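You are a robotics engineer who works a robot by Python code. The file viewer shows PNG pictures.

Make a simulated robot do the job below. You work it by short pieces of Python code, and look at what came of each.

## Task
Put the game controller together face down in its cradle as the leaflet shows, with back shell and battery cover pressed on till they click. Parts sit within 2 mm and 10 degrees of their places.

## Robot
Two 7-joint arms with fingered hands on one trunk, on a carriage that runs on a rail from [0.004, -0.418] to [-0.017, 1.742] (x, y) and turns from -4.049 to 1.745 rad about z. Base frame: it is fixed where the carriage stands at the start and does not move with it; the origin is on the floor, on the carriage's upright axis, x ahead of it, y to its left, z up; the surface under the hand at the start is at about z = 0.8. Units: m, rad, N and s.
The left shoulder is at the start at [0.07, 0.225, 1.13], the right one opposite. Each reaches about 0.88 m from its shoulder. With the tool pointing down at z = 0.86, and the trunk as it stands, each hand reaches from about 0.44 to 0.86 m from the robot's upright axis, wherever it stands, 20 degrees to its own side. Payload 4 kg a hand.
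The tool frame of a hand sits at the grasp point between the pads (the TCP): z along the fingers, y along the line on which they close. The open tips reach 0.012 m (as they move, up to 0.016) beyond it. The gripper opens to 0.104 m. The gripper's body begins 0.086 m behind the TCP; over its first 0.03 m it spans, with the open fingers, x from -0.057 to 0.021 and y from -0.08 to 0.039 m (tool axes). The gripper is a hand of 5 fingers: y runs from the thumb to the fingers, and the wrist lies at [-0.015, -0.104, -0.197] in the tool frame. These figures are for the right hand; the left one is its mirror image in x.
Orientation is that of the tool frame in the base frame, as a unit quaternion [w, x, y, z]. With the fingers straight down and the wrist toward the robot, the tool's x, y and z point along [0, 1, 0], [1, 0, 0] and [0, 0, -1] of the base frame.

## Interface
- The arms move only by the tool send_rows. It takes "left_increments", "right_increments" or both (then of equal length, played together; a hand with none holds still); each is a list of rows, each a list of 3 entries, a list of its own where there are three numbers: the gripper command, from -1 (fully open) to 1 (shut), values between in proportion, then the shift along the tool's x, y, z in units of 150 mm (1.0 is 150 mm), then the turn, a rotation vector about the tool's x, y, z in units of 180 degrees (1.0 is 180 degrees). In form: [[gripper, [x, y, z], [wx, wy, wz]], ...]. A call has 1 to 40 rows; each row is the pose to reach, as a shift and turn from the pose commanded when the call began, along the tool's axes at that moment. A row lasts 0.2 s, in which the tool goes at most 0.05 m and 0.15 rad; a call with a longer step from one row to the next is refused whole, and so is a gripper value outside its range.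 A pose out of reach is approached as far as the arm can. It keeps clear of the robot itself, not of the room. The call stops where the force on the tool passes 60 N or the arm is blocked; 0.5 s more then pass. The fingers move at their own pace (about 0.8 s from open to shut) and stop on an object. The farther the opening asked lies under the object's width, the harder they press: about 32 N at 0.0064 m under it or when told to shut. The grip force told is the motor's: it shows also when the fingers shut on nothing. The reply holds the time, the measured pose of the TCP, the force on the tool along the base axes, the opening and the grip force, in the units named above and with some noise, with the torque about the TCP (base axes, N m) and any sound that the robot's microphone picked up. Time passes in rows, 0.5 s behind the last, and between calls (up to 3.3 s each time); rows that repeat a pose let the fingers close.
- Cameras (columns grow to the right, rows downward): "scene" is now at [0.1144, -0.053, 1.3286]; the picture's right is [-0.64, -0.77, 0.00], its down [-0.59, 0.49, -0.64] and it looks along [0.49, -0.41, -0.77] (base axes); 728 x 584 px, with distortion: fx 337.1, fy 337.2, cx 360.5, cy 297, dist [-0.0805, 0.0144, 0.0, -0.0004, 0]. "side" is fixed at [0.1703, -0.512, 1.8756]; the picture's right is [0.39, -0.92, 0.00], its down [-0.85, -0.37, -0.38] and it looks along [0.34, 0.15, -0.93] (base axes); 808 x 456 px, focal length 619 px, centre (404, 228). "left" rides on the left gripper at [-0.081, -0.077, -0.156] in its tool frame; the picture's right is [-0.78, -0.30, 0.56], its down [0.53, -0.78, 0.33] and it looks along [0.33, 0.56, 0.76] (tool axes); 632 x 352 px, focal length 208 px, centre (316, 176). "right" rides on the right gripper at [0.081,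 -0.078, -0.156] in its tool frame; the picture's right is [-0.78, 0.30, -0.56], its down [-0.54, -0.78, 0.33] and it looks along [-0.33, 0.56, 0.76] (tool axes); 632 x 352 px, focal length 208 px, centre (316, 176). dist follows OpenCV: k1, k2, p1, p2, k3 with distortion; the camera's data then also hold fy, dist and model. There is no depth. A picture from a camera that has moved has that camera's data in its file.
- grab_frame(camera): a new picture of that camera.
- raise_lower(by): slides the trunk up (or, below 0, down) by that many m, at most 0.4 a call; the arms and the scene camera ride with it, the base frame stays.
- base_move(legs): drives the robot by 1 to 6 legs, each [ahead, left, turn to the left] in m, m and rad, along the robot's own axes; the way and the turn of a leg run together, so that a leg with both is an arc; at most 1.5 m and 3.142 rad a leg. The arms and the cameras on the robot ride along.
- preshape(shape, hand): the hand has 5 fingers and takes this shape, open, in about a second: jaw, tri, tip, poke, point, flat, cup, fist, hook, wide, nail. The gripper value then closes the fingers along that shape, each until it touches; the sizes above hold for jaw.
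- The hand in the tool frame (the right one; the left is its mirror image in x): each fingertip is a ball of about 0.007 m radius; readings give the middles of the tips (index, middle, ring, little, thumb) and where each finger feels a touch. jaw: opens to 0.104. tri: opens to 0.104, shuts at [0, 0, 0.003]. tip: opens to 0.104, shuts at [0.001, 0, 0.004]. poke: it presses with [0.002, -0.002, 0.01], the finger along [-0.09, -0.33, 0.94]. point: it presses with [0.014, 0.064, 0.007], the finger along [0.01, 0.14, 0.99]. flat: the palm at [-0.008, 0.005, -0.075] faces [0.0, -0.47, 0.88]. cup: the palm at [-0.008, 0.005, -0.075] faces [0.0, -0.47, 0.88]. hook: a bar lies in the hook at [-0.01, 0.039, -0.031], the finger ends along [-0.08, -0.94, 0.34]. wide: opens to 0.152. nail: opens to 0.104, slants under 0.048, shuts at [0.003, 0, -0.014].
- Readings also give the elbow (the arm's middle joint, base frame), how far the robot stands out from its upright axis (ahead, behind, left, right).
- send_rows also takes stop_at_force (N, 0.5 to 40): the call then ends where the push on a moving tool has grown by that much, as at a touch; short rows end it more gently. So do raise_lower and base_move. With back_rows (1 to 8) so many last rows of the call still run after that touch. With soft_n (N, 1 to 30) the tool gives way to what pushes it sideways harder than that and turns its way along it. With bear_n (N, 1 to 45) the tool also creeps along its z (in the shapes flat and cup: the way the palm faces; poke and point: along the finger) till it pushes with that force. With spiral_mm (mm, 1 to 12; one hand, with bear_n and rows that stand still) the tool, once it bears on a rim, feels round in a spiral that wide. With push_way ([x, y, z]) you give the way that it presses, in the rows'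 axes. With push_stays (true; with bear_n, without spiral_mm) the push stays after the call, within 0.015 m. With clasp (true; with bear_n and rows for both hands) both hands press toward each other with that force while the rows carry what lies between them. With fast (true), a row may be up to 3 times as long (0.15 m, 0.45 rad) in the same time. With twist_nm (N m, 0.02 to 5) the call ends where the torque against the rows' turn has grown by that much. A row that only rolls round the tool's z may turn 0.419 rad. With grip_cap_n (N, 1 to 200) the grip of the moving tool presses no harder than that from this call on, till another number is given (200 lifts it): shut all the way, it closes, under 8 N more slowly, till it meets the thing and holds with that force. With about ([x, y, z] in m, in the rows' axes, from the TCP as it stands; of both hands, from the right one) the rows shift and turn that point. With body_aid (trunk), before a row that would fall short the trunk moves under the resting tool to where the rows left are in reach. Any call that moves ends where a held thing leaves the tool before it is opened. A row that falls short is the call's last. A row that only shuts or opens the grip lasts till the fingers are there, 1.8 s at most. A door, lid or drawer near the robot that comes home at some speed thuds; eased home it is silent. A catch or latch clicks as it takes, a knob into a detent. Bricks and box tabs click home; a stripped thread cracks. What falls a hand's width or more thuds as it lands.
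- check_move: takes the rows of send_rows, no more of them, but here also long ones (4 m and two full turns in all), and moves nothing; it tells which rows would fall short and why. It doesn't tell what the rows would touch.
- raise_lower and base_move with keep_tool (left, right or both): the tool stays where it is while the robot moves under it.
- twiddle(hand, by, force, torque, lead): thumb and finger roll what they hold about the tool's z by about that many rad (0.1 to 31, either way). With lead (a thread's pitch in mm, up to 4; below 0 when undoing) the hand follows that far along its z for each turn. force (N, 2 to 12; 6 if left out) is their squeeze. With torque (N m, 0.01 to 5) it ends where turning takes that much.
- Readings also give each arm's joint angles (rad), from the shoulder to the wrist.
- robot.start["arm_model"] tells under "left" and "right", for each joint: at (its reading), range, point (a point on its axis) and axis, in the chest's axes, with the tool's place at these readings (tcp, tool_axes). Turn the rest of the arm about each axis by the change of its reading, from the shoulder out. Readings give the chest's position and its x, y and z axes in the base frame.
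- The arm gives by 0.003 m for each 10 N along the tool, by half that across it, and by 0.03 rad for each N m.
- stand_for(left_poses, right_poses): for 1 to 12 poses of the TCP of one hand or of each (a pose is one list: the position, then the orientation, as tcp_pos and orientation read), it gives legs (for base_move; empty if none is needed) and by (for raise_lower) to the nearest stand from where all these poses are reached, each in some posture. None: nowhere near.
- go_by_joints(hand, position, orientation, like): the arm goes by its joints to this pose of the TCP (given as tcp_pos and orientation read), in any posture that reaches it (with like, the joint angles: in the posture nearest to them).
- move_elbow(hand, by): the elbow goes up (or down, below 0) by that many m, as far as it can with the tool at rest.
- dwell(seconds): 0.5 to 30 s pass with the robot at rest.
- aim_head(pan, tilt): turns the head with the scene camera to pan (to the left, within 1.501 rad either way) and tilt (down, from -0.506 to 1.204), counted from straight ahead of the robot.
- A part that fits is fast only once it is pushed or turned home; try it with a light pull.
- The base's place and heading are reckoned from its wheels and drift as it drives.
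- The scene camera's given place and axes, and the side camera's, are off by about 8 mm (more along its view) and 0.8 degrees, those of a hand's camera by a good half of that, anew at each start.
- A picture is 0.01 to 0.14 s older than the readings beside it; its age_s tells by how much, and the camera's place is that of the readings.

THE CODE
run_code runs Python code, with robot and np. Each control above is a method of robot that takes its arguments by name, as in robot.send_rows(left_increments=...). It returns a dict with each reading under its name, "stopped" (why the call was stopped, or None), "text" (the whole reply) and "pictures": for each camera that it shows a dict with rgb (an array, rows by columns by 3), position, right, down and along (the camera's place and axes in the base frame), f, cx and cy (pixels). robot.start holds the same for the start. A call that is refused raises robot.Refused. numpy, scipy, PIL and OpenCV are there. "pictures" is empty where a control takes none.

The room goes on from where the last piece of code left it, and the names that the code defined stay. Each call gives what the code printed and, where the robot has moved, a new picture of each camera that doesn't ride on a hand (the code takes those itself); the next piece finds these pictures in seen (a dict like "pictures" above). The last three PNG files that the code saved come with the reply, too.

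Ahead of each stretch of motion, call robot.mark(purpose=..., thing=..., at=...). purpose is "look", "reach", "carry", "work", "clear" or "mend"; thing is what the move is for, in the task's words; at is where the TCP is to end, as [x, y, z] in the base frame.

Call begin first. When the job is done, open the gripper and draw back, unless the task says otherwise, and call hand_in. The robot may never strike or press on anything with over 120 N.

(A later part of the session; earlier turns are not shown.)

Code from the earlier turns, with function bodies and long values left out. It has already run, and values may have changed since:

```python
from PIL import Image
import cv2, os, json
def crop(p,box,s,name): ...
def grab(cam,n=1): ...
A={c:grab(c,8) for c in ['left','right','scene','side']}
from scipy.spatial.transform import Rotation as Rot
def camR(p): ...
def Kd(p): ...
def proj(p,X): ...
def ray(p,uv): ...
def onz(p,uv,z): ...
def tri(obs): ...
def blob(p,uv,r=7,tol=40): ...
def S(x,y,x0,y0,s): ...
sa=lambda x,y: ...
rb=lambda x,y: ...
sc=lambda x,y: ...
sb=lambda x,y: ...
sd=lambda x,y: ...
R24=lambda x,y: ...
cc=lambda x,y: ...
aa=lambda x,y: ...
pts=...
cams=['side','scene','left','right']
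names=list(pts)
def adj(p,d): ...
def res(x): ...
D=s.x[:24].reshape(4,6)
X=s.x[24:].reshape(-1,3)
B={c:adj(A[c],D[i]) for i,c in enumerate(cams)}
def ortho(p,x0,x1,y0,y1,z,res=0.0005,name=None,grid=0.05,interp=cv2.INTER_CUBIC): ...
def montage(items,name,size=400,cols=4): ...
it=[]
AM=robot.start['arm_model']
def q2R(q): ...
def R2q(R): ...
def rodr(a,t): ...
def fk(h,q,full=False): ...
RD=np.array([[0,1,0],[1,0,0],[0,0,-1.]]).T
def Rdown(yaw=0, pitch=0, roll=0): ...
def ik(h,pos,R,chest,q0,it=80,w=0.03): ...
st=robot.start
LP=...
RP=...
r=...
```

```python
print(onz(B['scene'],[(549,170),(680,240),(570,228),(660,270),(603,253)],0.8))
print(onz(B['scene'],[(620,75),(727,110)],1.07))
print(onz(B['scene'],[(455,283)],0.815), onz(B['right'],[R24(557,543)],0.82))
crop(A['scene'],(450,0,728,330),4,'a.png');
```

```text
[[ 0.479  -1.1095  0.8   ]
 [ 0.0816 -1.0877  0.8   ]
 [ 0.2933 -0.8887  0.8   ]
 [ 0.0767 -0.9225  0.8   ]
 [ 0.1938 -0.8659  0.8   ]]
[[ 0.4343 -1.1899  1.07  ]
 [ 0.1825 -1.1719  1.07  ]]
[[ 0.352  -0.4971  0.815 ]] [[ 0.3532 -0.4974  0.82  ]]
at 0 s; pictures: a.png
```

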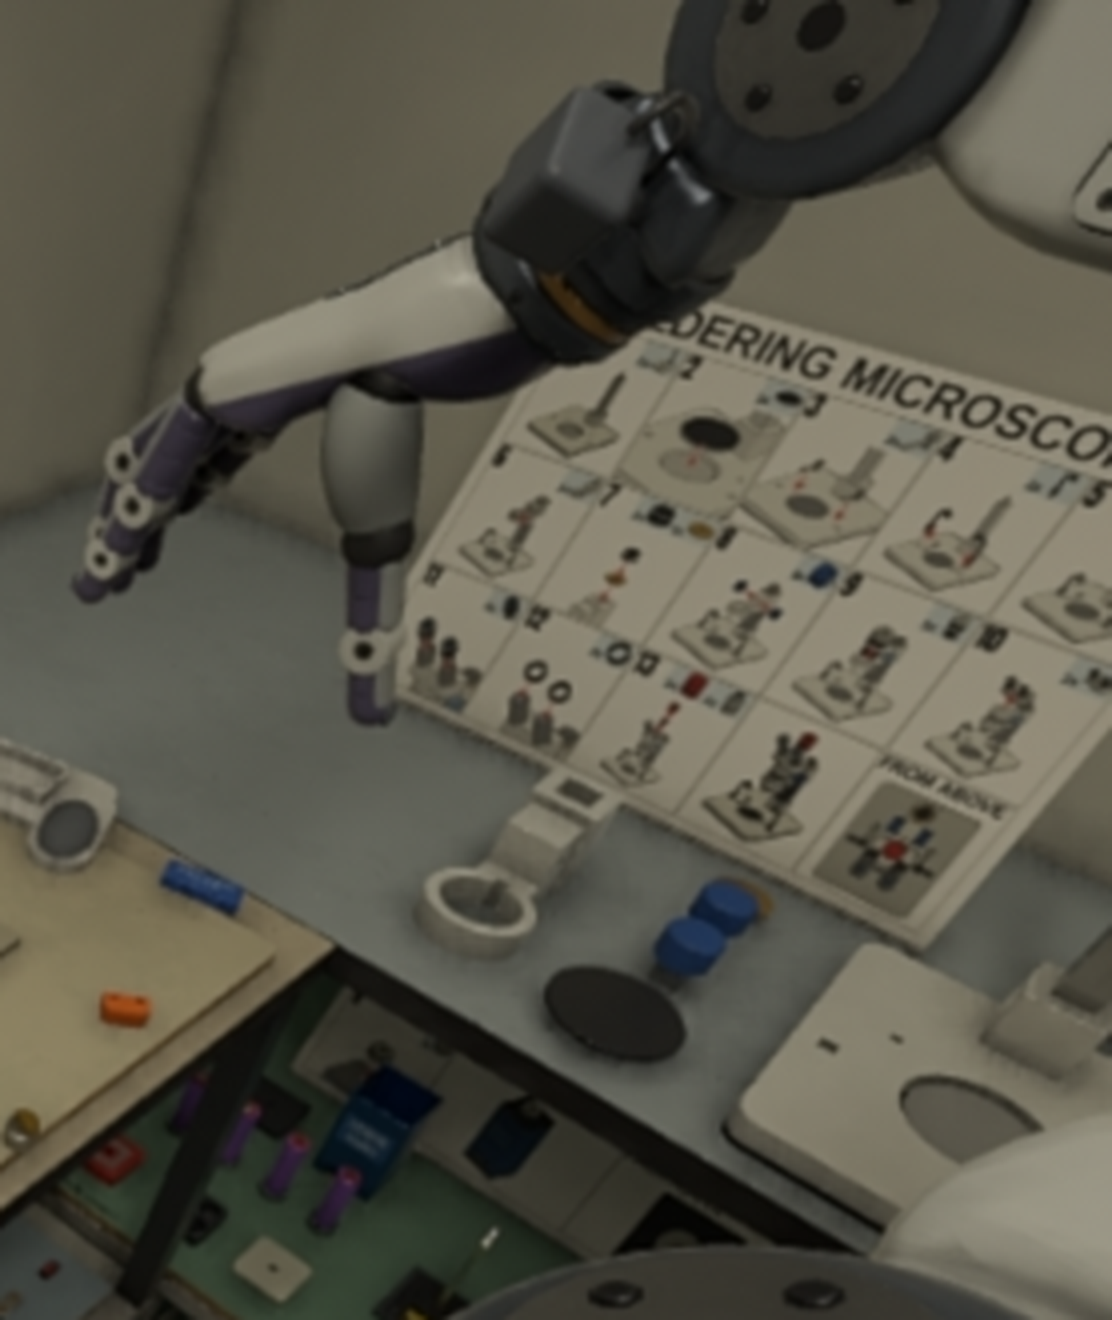

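```python
LOG=[]
def note(r,show=True):
    global last
    last=r; LOG.append({k:v for k,v in r.items() if k!='pictures'})
    if show: print(r['text'])
    return r
robot.mark(purpose='reach',thing='front shell in its cradle',at=[0.616,-0.41,1.107])
r=note(robot.raise_lower(by=0.17,keep_tool='both'),False); print(r['stopped'],r['chest position'],r['right_elbow'],r['left_elbow'])
r=note(robot.base_move(legs=[[0.004,-0.38,0]]),False); print(r['stopped'])
r=note(robot.aim_head(pan=0.0,tilt=1.05))
```

```text
None [-0.0006, 0.0003, 1.2992] [-0.0536, -0.524, 1.4091] [0.388, 0.2517, 1.1808]
None
time_s: 7.3
left_tcp_pos: [0.6206, -0.4157, 1.1067]
left_orientation: [-0.001, 0.709, 0.705, 0.0]
left_ft_force: [0.2, 0.6, 0.0]
left_ft_torque: [-0.01, 0.0, -0.03]
left_opening: 0.1034
left_gripper_force: 0.0
left_shape: jaw
left_fingertips: [[-0.0058, 0.0581, 0.0033], [0.0109, 0.0589, 0.0038], [0.0284, 0.0609, 0.0003], [0.0435, 0.0568, -0.0187], [0.0005, -0.059, 0.0013]]
left_joint angles: [1.185, 0.131, -1.044, 1.534, 0.529, -1.702, 1.033]
left_elbow: [0.3951, -0.1293, 1.1812]
right_tcp_pos: [0.3437, -0.9042, 1.0812]
right_orientation: [-0.001, 0.71, 0.704, 0.0]
right_ft_force: [-0.5, -0.9, 0.6]
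right_ft_torque: [0.02, -0.02, 0.0]
right_opening: 0.1038
right_gripper_force: 0.2
right_shape: jaw
right_fingertips: [[0.0063, 0.058, 0.0024], [-0.0111, 0.0591, 0.0036], [-0.0278, 0.0588, 0.0003], [-0.0438, 0.0577, -0.0188], [0.0003, -0.0594, 0.002]]
right_joint angles: [0.88, 2.131, -1.26, 2.129, 1.698, -0.496, 0.042]
right_elbow: [-0.0499, -0.9026, 1.4109]
trunk travel left (down, up): [-0.795, 0.145]
robot x, y, heading: [0.0044, -0.3803, -0.008]
stands out: [0.691, 0.228, 2.343, 0.593]
chest position: [0.0043, -0.3798, 1.3]
chest axes: [[1.0, -0.0078, 0.0], [0.0078, 1.0, -0.0001], [0.0, 0.0001, 1.0]]
head pan, tilt: [-0.002, 1.049]
at 7 s; pictures: scene, side
```

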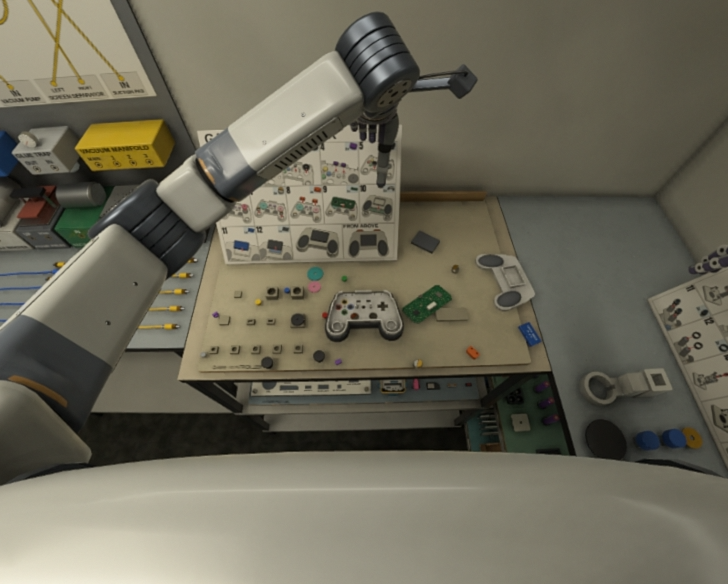

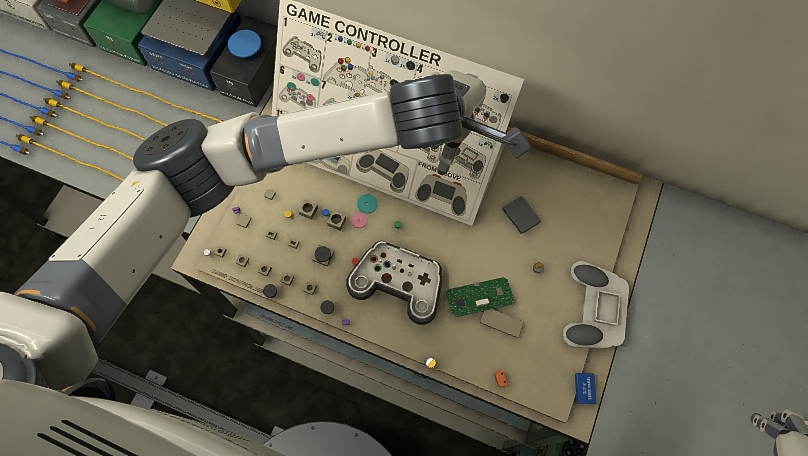

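```python
for i in range(4):
    p=robot.grab_frame(camera='left')['pictures']['left']; print(p['position'],p['right'],p['along'],p['age_s'])
for rr,pp in [(robot.start,robot.start['pictures'])]:
    for h in ['left','right']:
        R=q2R(rr[h+'_orientation']); print(h,R.T@(pp[h]['position']-np.array(rr[h+'_tcp_pos'])),(R.T@camR(pp[h])).T)
A1={c:grab(c,8) for c in ['left','right','scene','side']}
for h in ['left','right']:
    R=q2R(last[h+'_orientation']); print(h,R.T@(A1[h]['position']-np.array(last[h+'_tcp_pos'])),(R.T@camR(A1[h])).T)
print(repr(last['left_tcp_pos']),repr(last['left_orientation']),repr(A1['left']['position'].tolist()))
crop(A1['left'],(0,0,632,352),2.4,'a.png')
crop(A1['right'],(0,0,632,352),2.4,'b.png')
ortho(adj(A1['side'],D[0]),0.30,0.78,-0.82,-0.3,0.81,0.0004,'c.png');
```

```text
[ 0.5406 -0.4962  1.2617] [-0.3004 -0.7749 -0.5562] [ 0.5572  0.3308 -0.7617] 0.025
[ 0.5406 -0.4962  1.2617] [-0.3004 -0.7749 -0.5562] [ 0.5572  0.3308 -0.7617] 0.025
[ 0.5406 -0.4962  1.2617] [-0.3004 -0.7749 -0.5562] [ 0.5572  0.3308 -0.7617] 0.025
[ 0.5406 -0.4962  1.2617] [-0.3004 -0.7749 -0.5562] [ 0.5572  0.3308 -0.7617] 0.025
left [-0.0805 -0.0773 -0.1554] [[-0.777  -0.2958  0.5557]
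 [ 0.5334 -0.7781  0.3317]
 [ 0.3343  0.5542  0.7623]]
right [ 0.081  -0.077  -0.1552] [[-0.7764  0.2969 -0.5559]
 [-0.5343 -0.7779  0.3308]
 [-0.3342  0.5538  0.7626]]
left [-0.0807 -0.0798 -0.155 ] [[-0.7773 -0.2952  0.5555]
 [ 0.5338 -0.7767  0.3342]
 [ 0.3329  0.5563  0.7614]]
right [ 0.0832 -0.078  -0.1574] [[-0.7752  0.2944 -0.5589]
 [-0.5353 -0.7759  0.3338]
 [-0.3354  0.5579  0.7591]]
[0.6206, -0.4157, 1.1067] [-0.001, 0.709, 0.705, 0.0] [0.5406, -0.4962, 1.2617]
at 7 s; pictures: a.png, b.png, c.png
```

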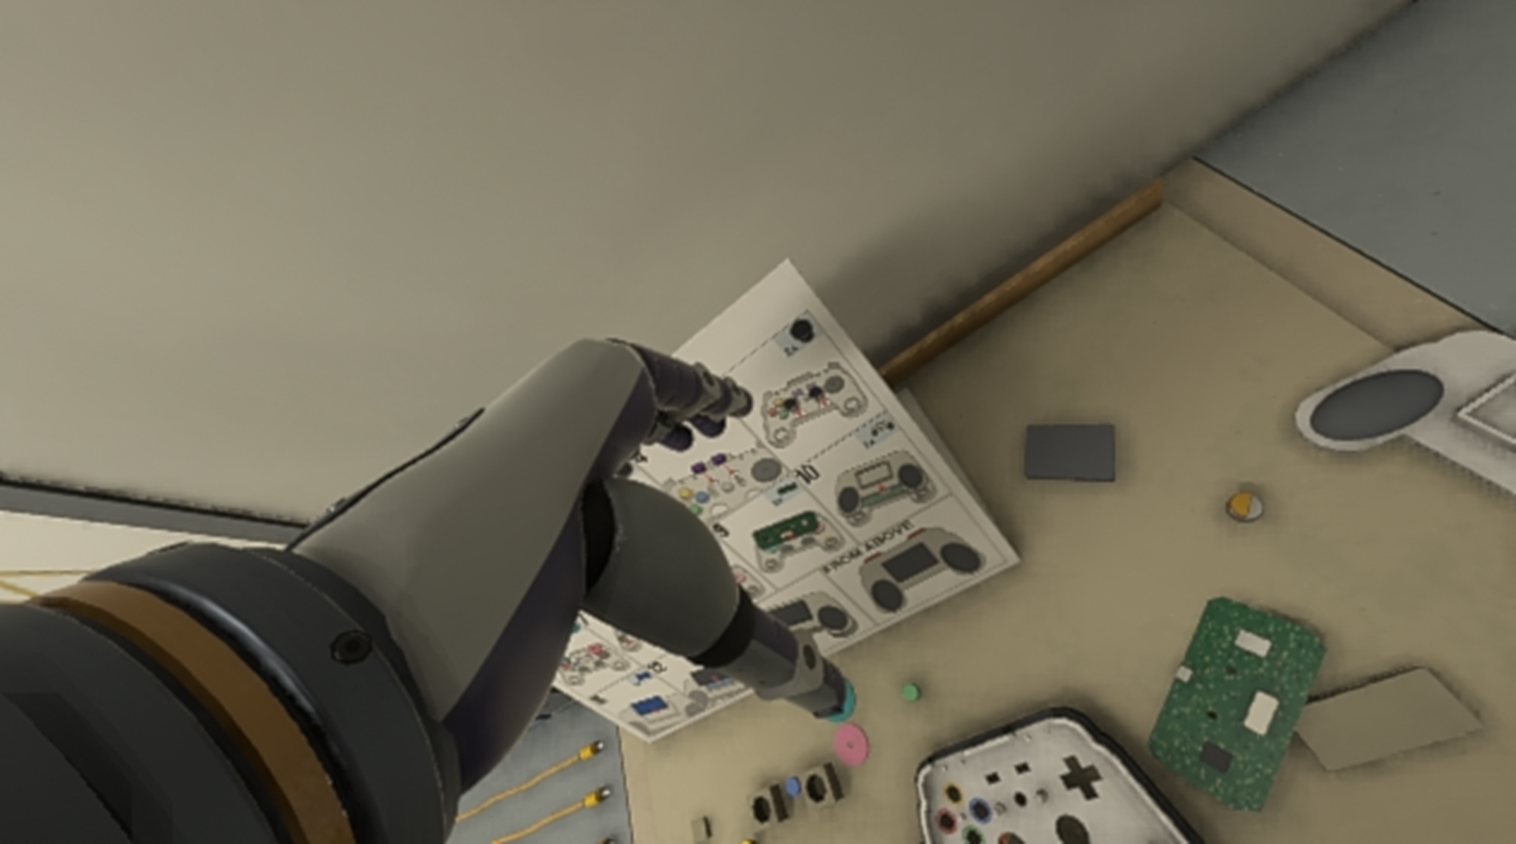

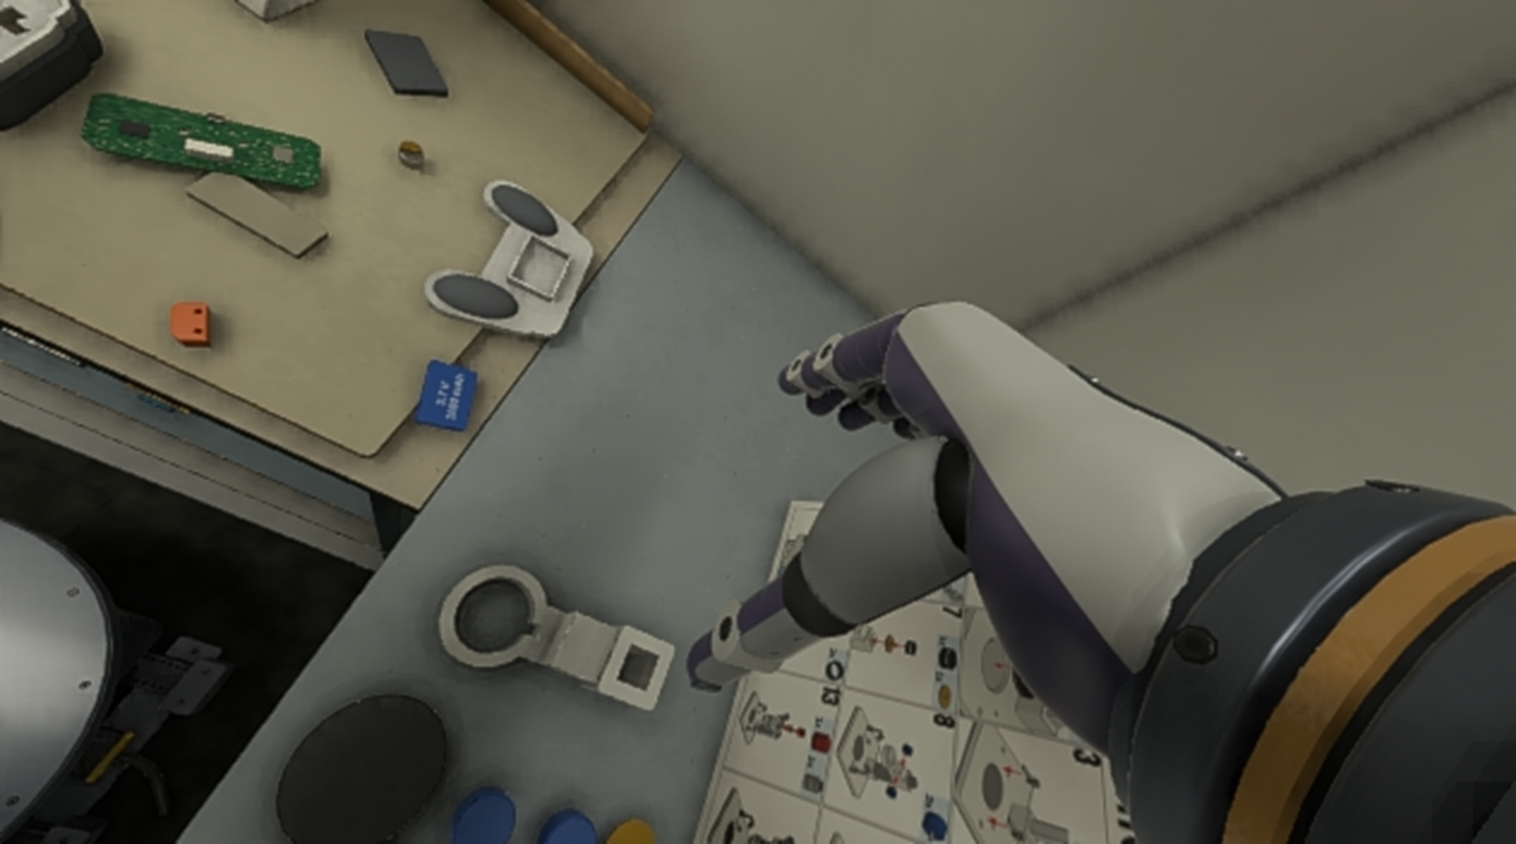

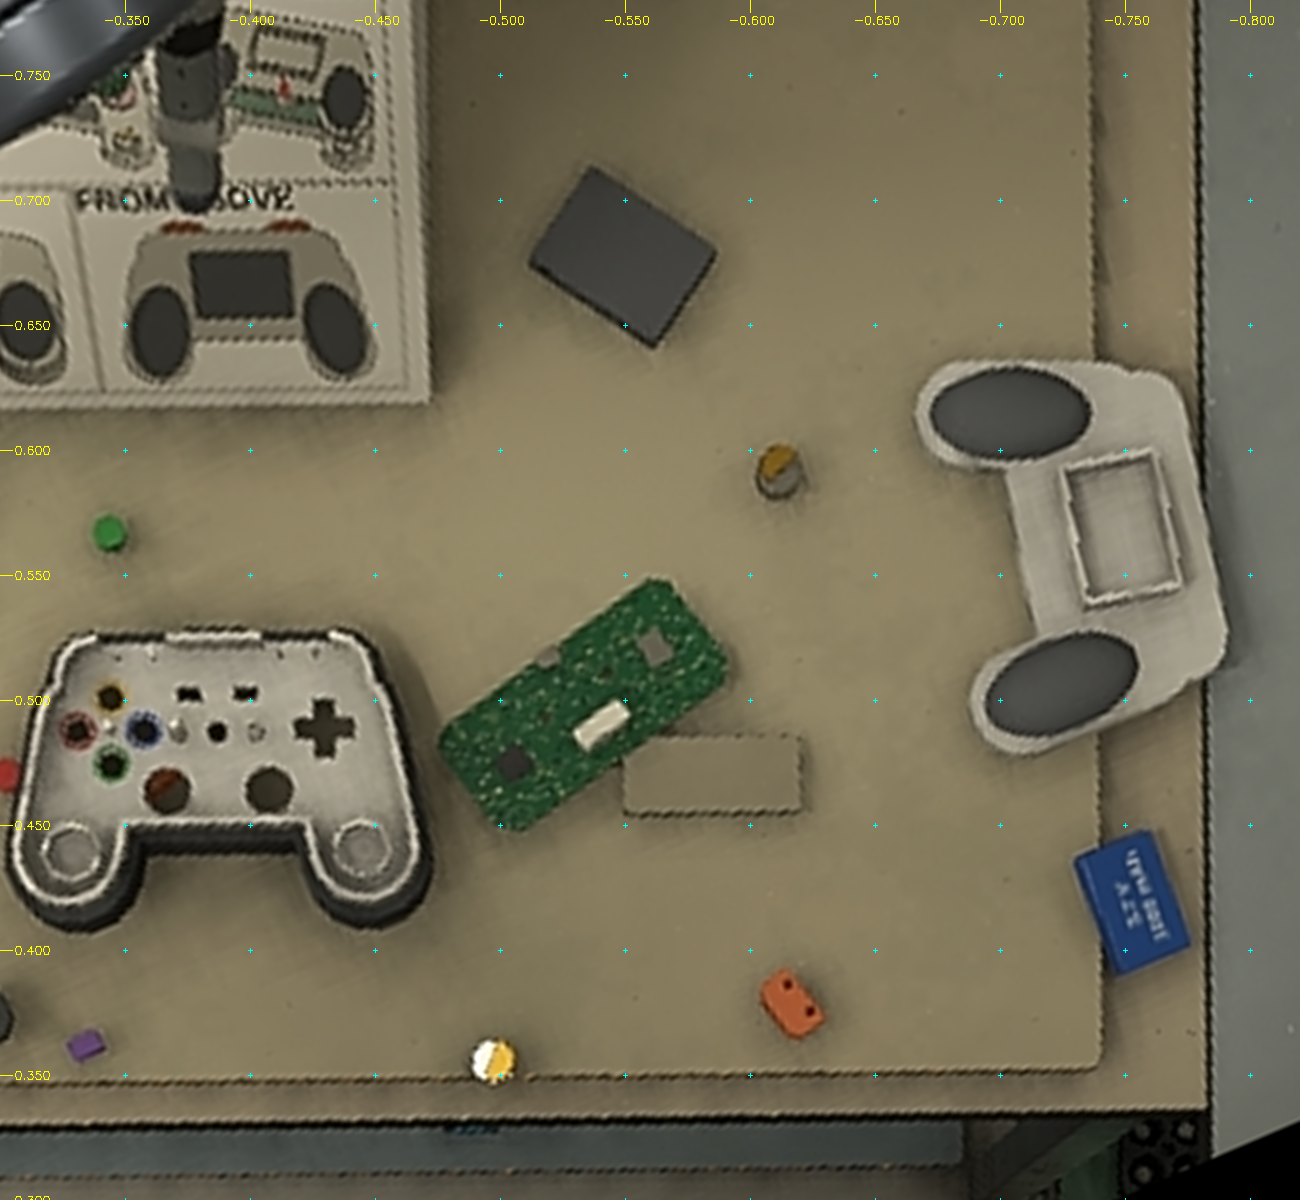

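```python
def orthn(R): U,S_,Vt=np.linalg.svd(R); return U@Vt
MOUNT={'left':(np.array([-0.0808,-0.0775,-0.1555]),orthn(np.array([[-0.7767,-0.2963,0.5558],[0.5338,-0.778,0.3313],[0.3343,0.554,0.7624]]).T)),
       'right':(np.array([0.0808,-0.0775,-0.1555]),orthn(np.array([[-0.7767,0.2963,-0.5558],[-0.5338,-0.778,0.3313],[-0.3343,0.554,0.7624]]).T))}
def tool_of(p,h):
    t,Rm=MOUNT[h]; R=camR(p)@Rm.T; return np.array(p['position'])-R@t,R
def pose(h): return tool_of(robot.grab_frame(camera=h)['pictures'][h],h)
def ypr(R):
    M=R@RD.T; e=Rot.from_matrix(M).as_euler('ZYX',degrees=True); return e   # yaw, tilt about y, tilt about x
GRIP={'left':-1.0,'right':-1.0}
def g_of(op): return float(np.clip(1-2*op/0.104,-1,1))
from scipy.spatial.transform import Slerp
def path(p0,R0,way,vmax=0.035,wmax=0.12,n=None,ease=True,blend=0.02):
    """way: list of (pos,R); returns list of poses, corners rounded, eased"""
    P=[np.array(p0)]+[np.array(w[0],float) for w in way]; RR=[R0]+[w[1] for w in way]
    d=[max(np.linalg.norm(P[i+1]-P[i])/vmax,Rot.from_matrix(RR[i+1]@RR[i].T).magnitude()/wmax,1e-6) for i in range(len(way))]
    s=np.r_[0,np.cumsum(d)]; sl=Slerp(s,Rot.from_matrix(np.array(RR))); P=np.array(P)
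    if n is None: n=max(1,int(np.ceil(s[-1]+(2 if ease and s[-1]>1 else 0))))
    t=np.arange(1,n+1)/n
    if ease and n>2:
        a=min(0.5,2.0/n); v=1/(1-a)
        t=np.where(t<a,v*t*t/(2*a),np.where(t>1-a,1-v*(1-t)**2/(2*a),v*(t-a/2)))
    u=np.clip(t*s[-1],0,s[-1]); out=[]
    for x in u:
        w=min(0.6,x,s[-1]-x) if blend else 0
        xs=x+np.linspace(-w,w,5)
        pp=np.mean([[np.interp(xx,s,P[:,k]) for k in range(3)] for xx in xs],0)
        out.append((pp,sl(x).as_matrix()))
    return out
def to_rows(p0,R0,poses,g0,g1=None):
    rows=[]; n=len(poses)
    for i,(p,R) in enumerate(poses):
        g=g0 if g1 is None else g1
        rows.append([float(g),[float(x) for x in R0.T@(p-p0)/0.15],[float(x) for x in Rot.from_matrix(R0.T@R).as_rotvec()/np.pi]])
    return rows
def plan(targets,grips=None,n=None,hold=0,**kw):
    grips=grips or {}; st={h:pose(h) for h in targets}
    if n is None: n=max(len(path(*st[h],targets[h],**kw)) for h in targets)
    out={}
    for h in targets:
        ps=path(*st[h],targets[h],n=n,**kw); ps+= [ps[-1]]*hold
        out[h+'_increments']=to_rows(*st[h],ps,GRIP[h],grips.get(h))
    return out
def brief(r,hs=('left','right')):
    print('t',r['time_s'],'stopped:',r['stopped'])
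    for h in hs:
        p,R=pose(h); print(' ',h,p,ypr(R).round(1),'F',r[h+'_ft_force'],'T',r[h+'_ft_torque'],'open',r[h+'_opening'],'gf',r[h+'_gripper_force'])
    known=('time_s','left_tcp','right_tcp','left_ori','right_ori','left_ft','right_ft','left_open','right_open','left_gripper','right_gripper','left_shape','right_shape','left_fingertips','right_fingertips','left_joint','right_joint','left_elbow','right_elbow','trunk','robot x','stands','chest','head pan')
    for l in r['text'].split('\n'):
        if not l.startswith(known): print('  >',l)
CAL=[]
def send(rows,show=True,**opt):
    r=robot.send_rows(**rows,**opt); note(r,False)
    hs=[k.split('_')[0] for k in rows]
    for h in hs: GRIP[h]=rows[h+'_increments'][-1][0]
    for h in ['left','right']:
        p,R=pose(h); CAL.append((h,R.T@(np.array(r[h+'_tcp_pos'])-p),Rot.from_matrix(R.T@q2R(r[h+'_orientation'])).as_rotvec()))
    if show: brief(r,hs)
    return r
def go(targets,grips=None,opt={},**kw): return send(plan(targets,grips,**kw),**opt)
def chk(targets,**kw): print(robot.check_move(**plan(targets,**kw))['text'])
for h in ['left','right']: p,R=pose(h); print(h,p,ypr(R))
T1={'left':[((0.52,-0.39,1.01),Rdown(0))],'right':[((0.43,-0.70,0.99),Rdown(30))]}
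chk(T1)
chk({'left':[((0.485,-0.389,0.84),Rdown(0))],'right':[((0.47,-0.57,0.90),Rdown(60))]})
```

```text
left [ 0.6188 -0.4159  1.1063] [-0.36   -0.0775 -0.0007]
right [ 0.344  -0.9021  1.0836] [-0.4319 -0.1865 -0.0427]
every row is in reach
left fingertips at the last pose, as now bent (base frame): [[0.578, -0.396, 1.008], [0.579, -0.379, 1.007], [0.58, -0.362, 1.011], [0.577, -0.347, 1.03], [0.461, -0.39, 1.009]]
right fingertips at the last pose, as now bent (base frame): [[0.477, -0.667, 0.985], [0.486, -0.681, 0.984], [0.495, -0.696, 0.988], [0.501, -0.71, 1.007], [0.379, -0.731, 0.986]]
every row is in reach
left fingertips at the last pose, as now bent (base frame): [[0.543, -0.395, 0.838], [0.544, -0.378, 0.837], [0.545, -0.361, 0.841], [0.542, -0.346, 0.86], [0.426, -0.389, 0.839]]
right fingertips at the last pose, as now bent (base frame): [[0.493, -0.518, 0.895], [0.508, -0.526, 0.894], [0.523, -0.534, 0.898], [0.535, -0.543, 0.917], [0.44, -0.622, 0.896]]
at 7 s; pictures: scene, side
```

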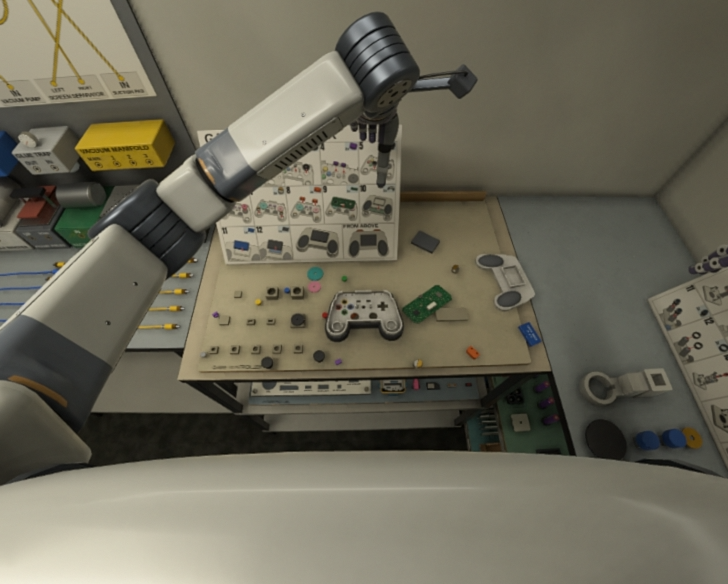

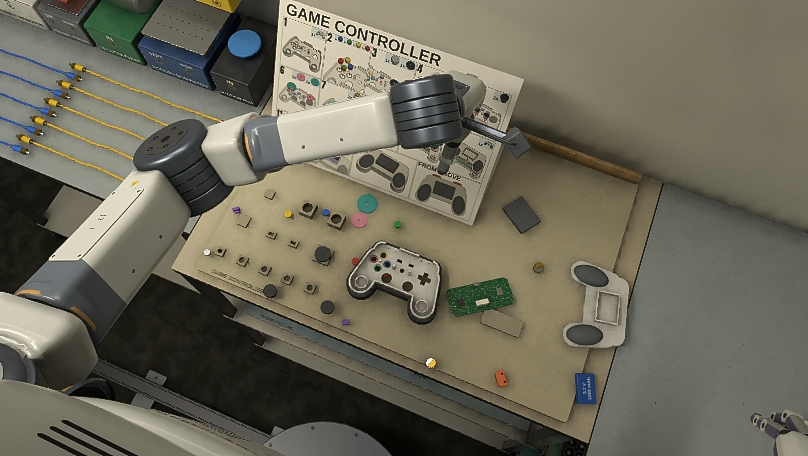

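```python
robot.mark(purpose='reach',thing='front shell, and the shoulder button under it',at=[0.50,-0.39,0.96])
r=note(robot.preshape(shape='tri',hand='left'),False); print(r['left_fingertips'],r['left_opening'])
r=note(robot.preshape(shape='nail',hand='right'),False); print(r['right_fingertips'],r['right_opening'])
r=go({'left':[((0.50,-0.39,0.96),Rdown(0))],'right':[((0.44,-0.68,0.96),Rdown(30))]},grips={'right':g_of(0.03)})
print(r['right_fingertips'],r['left_elbow'],r['right_elbow'],r['left_joint angles'],r['right_joint angles'])
A2={c:grab(c,6) for c in ['left','right','scene','side']}
crop(A2['left'],(0,0,632,352),2.4,'a.png')
crop(A2['right'],(0,0,632,352),2.4,'b.png');
```

```text
[[-0.0086, 0.0594, 0.0019], [0.0084, 0.0594, 0.0034], [0.0246, -0.0079, -0.05], [0.0368, -0.0089, -0.0565], [0.0005, -0.059, 0.0013]] 0.102
[[0.001, 0.0581, 0.0028], [-0.0084, -0.0031, -0.0416], [-0.0252, -0.0076, -0.0505], [-0.037, -0.0094, -0.0563], [0.0003, -0.0594, 0.002]] 0.0977
t 11.7 stopped: None
  left [ 0.5023 -0.3916  0.9618] [ 0.  -0.1  0. ] F [-0.5, -0.6, 0.7] T [-0.01, -0.01, 0.01] open 0.102 gf 0.2
  right [ 0.4388 -0.6807  0.9601] [30.   0.2 -0. ] F [-1.0, -0.5, 0.3] T [0.0, -0.02, -0.01] open 0.03 gf 0.2
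  > left joints allow a turn about the tool's z of: [4.189, -0.524]
  > right joints allow a turn about the tool's z of: [2.443, -3.491]
[[0.0018, 0.0224, -0.0143], [-0.0091, -0.003, -0.0469], [-0.0242, -0.0071, -0.0549], [-0.0368, -0.0081, -0.0614], [0.0024, -0.0231, -0.0145]] [0.3272, -0.0711, 1.0837] [0.1192, -0.9378, 1.2553] [0.841, 0.307, -1.23, 1.911, 0.284, -1.684, 1.272] [0.752, 1.426, -1.192, 2.155, 1.007, -0.661, 0.361]
at 12 s; pictures: scene, side, a.png, b.png
```

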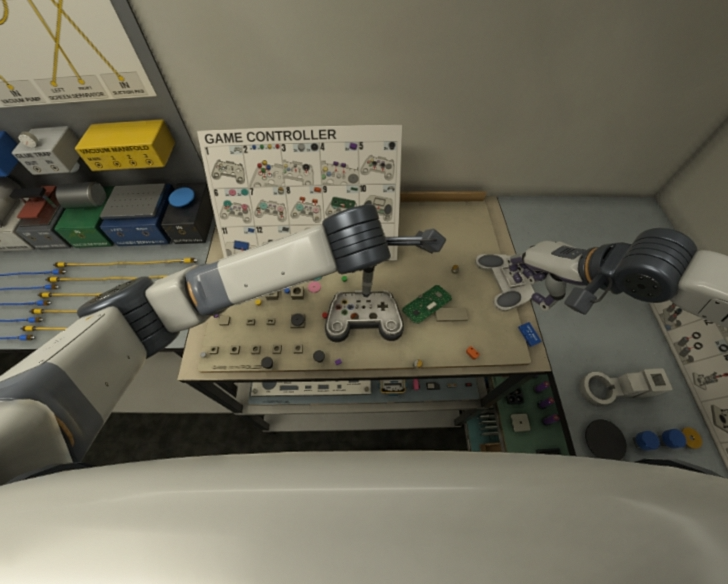

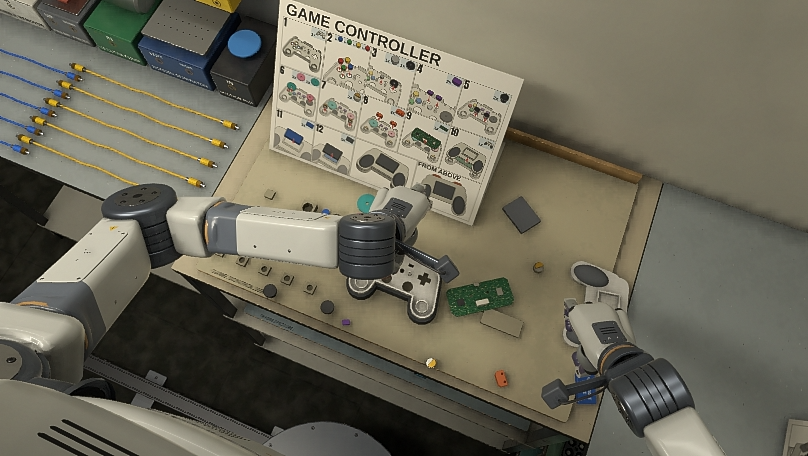

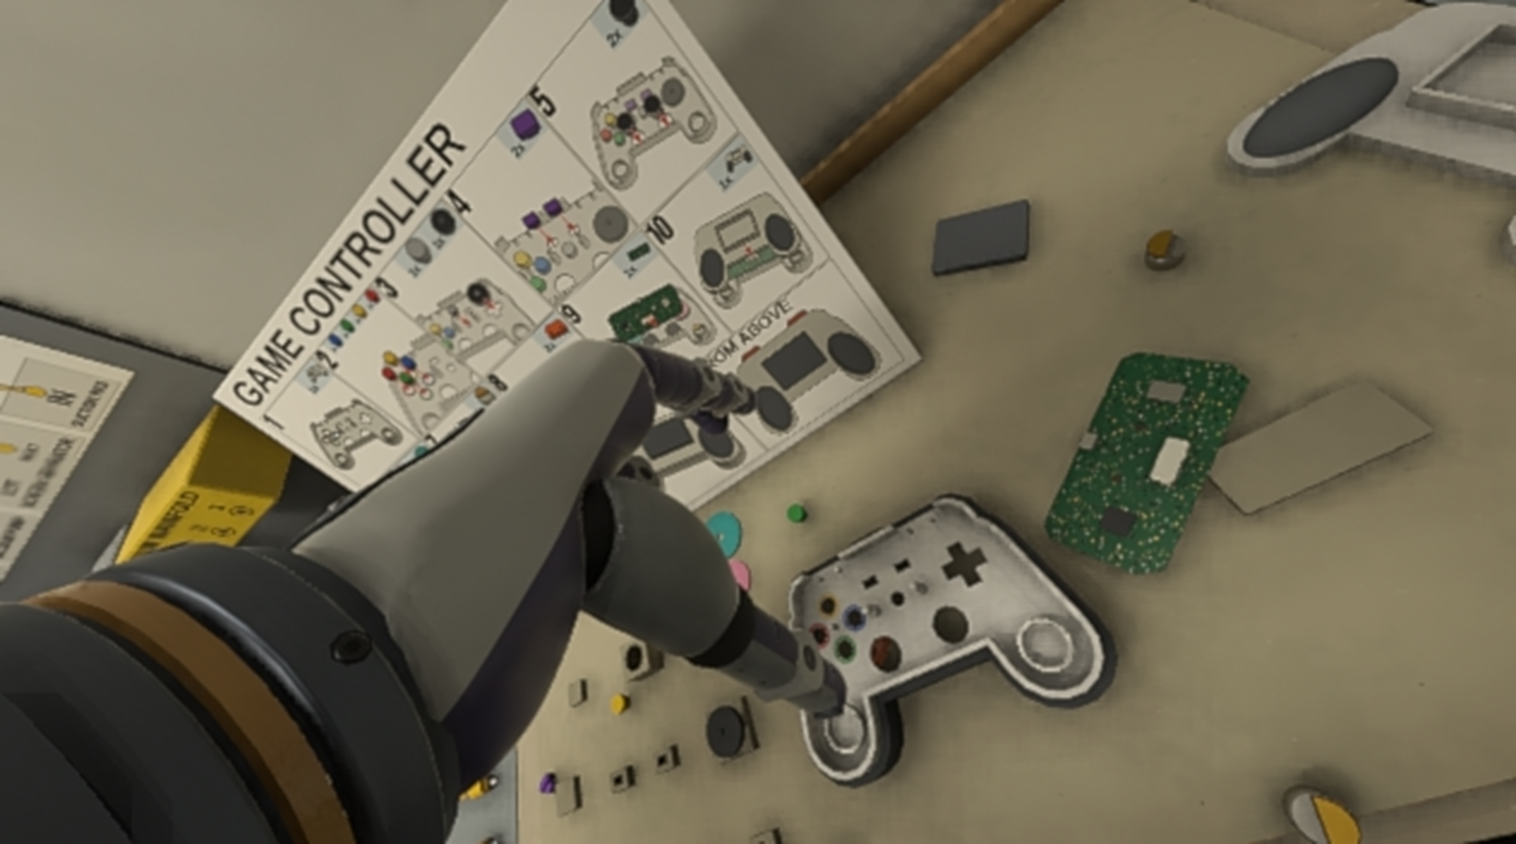

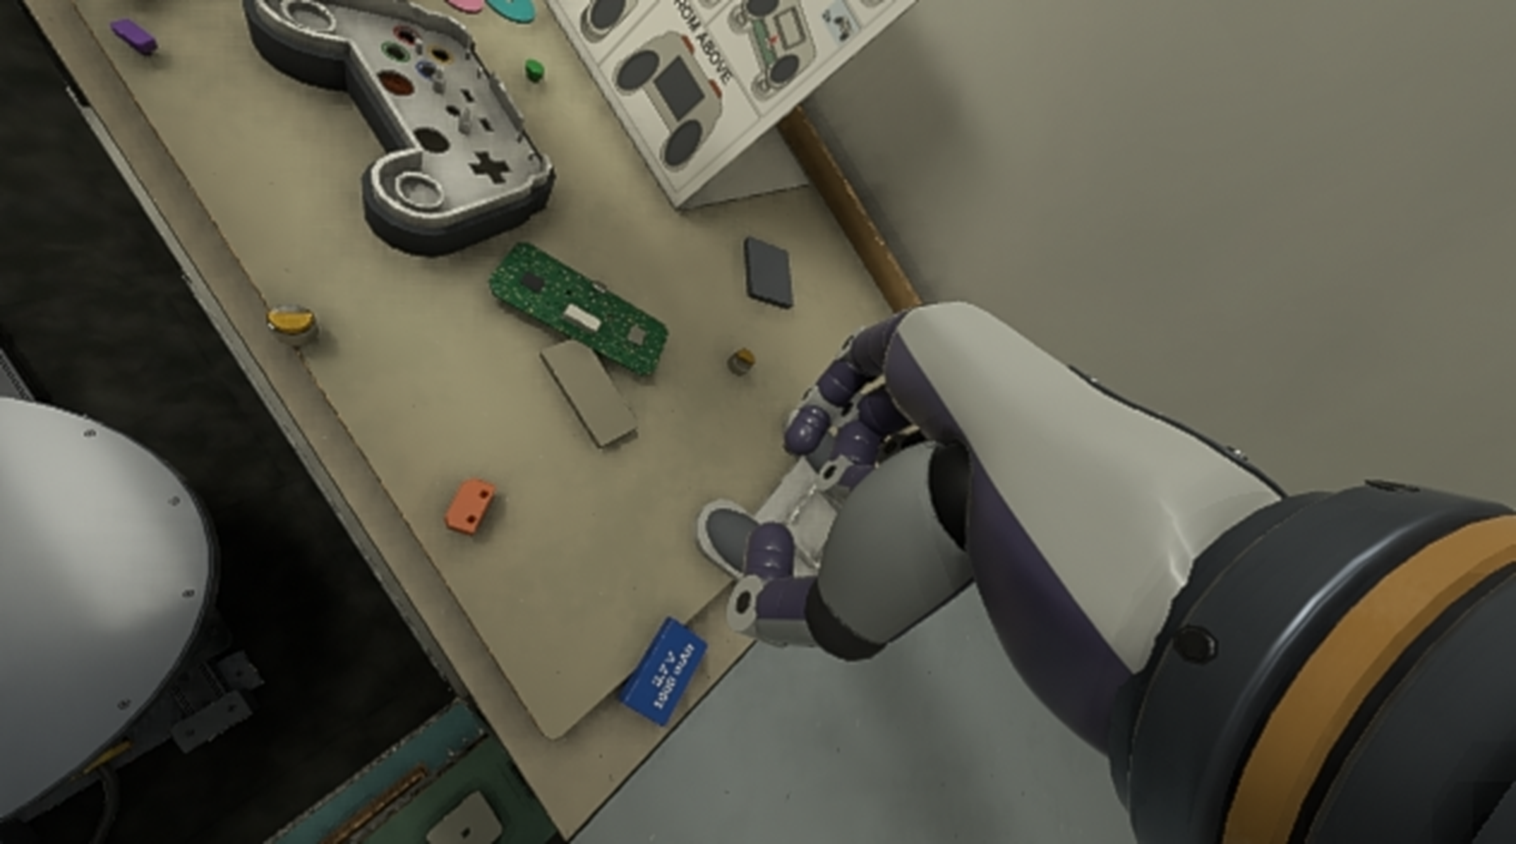

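```python
def gray(p):
    if 'g' not in p: p['g']=(p['f32'] if 'f32' in p else p['rgb'].astype(np.float32)).mean(2).astype(np.float32)
    return p['g']
DEL={'left':np.zeros(6),'right':np.zeros(6),'side':np.zeros(6),'scene':np.zeros(6)}
def cor(p,c,d=None):
    d=DEL[c] if d is None else d
    R=camR(p); q=dict(p); R2=R@Rot.from_rotvec(d[3:]).as_matrix()
    q['position']=np.array(p['position'])+R@d[:3]; q['right'],q['down'],q['along']=R2.T; return q
for i,c in enumerate(cams):
    R=camR(A[c]); DEL[c]=np.r_[R.T@D[i,:3],R.T@D[i,3:]]
def patch(p,X,e1,e2,half,res,col=False):
    g=np.arange(-half,half+1)*res; U,V=np.meshgrid(g,g)
    W=X+U.reshape(-1,1)*e1+V.reshape(-1,1)*e2
    uv=proj(p,W).reshape(len(g),len(g),2).astype(np.float32)
    H,Wd=p['rgb'].shape[:2]
    if ((W-p['position'])@p['along']).min()<0.03 or uv.min()<0 or uv[...,0].max()>Wd-1 or uv[...,1].max()>H-1: return None
    src=(p['f32'] if 'f32' in p else p['rgb'].astype(np.float32)) if col else gray(p)
    return cv2.remap(src,uv[...,0],uv[...,1],cv2.INTER_CUBIC)
def match(pref,p,X,e1,e2,size=0.012,search=0.008,res=0.0005,blur=0.0008,Xref=None):
    h=int(size/res); s=int(search/res)
    a=patch(pref,X if Xref is None else Xref,e1,e2,h,res,True); b=patch(p,X,e1,e2,h+s,res,True)
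    if a is None or b is None: return None,0
    a=cv2.GaussianBlur(a,(0,0),blur/res); b=cv2.GaussianBlur(b,(0,0),blur/res)
    m=cv2.matchTemplate(b,a,cv2.TM_CCOEFF_NORMED); j,i=np.unravel_index(m.argmax(),m.shape)
    if min(i,j)==0 or max(i,j)==2*s: return None,0
    Z=m[j-1:j+2,i-1:i+2]; gx=(Z[1,2]-Z[1,0])/2; gy=(Z[2,1]-Z[0,1])/2
    Hs=np.array([[Z[1,2]-2*Z[1,1]+Z[1,0],(Z[2,2]-Z[2,0]-Z[0,2]+Z[0,0])/4],[(Z[2,2]-Z[2,0]-Z[0,2]+Z[0,0])/4,Z[2,1]-2*Z[1,1]+Z[0,1]]])
    d=-np.linalg.solve(Hs,[gx,gy])
    if np.abs(d).max()>1: return None,0
    return proj(p,X+(i+d[0]-s)*res*e1+(j+d[1]-s)*res*e2)[0],float(m[j,i])
Xn=dict(zip(names,X))
e1L=Xn['lfBR']-Xn['lfBL']; e1L/=np.linalg.norm(e1L); e2L=Xn['lfBL']-Xn['lfTL']; e2L-=e1L*(e1L@e2L); HL=np.linalg.norm(e2L); e2L/=HL
def leaf(p,u0=0,u1=0.42,v0=0,v1=0.303,res=0.0005,O=None):
    U,V=np.meshgrid(np.arange(u0,u1,res),np.arange(v0,v1,res)); W=(Xn['lfTL'] if O is None else O)+U.reshape(-1,1)*e1L+V.reshape(-1,1)*e2L
    uv=proj(p,W).reshape(*U.shape,2).astype(np.float32); return cv2.remap(p['rgb'],uv[...,0],uv[...,1],cv2.INTER_CUBIC)
Lf=leaf(cor(A['side'],'side'))
cs=cv2.goodFeaturesToTrack(cv2.GaussianBlur(cv2.cvtColor(Lf,cv2.COLOR_RGB2GRAY),(0,0),3),90,0.03,36,blockSize=15).reshape(-1,2)
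EX,EY=np.array([0,-1.,0]),np.array([-1.,0,0])
LM={}
for i,c in enumerate(cs): LM['L%d'%i]=dict(X=Xn['lfTL']+c[0]*.0005*e1L+c[1]*.0005*e2L,e=(e1L,e2L),size=0.012,ref=A['side'])
for k,sz in [('teal',.022),('pink',.017),('hD',.015),('hS2',.012),('hG',.009),('hY',.009),('hHome',.007)]: LM[k]=dict(X=Xn[k].copy(),e=(EX,EY),size=sz,ref=A['side'])
print(len(LM))
montage([(A2['right'],(325,205),70),(A2['side'],(585,320),40),(A2['scene'],(530,275),40)],'a.png',size=600,cols=3);
Image.fromarray(np.vstack([Lf,leaf(cor(A2['left'],'left'))])).save('b.png')
```

```text
97
at 12 s; pictures: a.png, b.png
```

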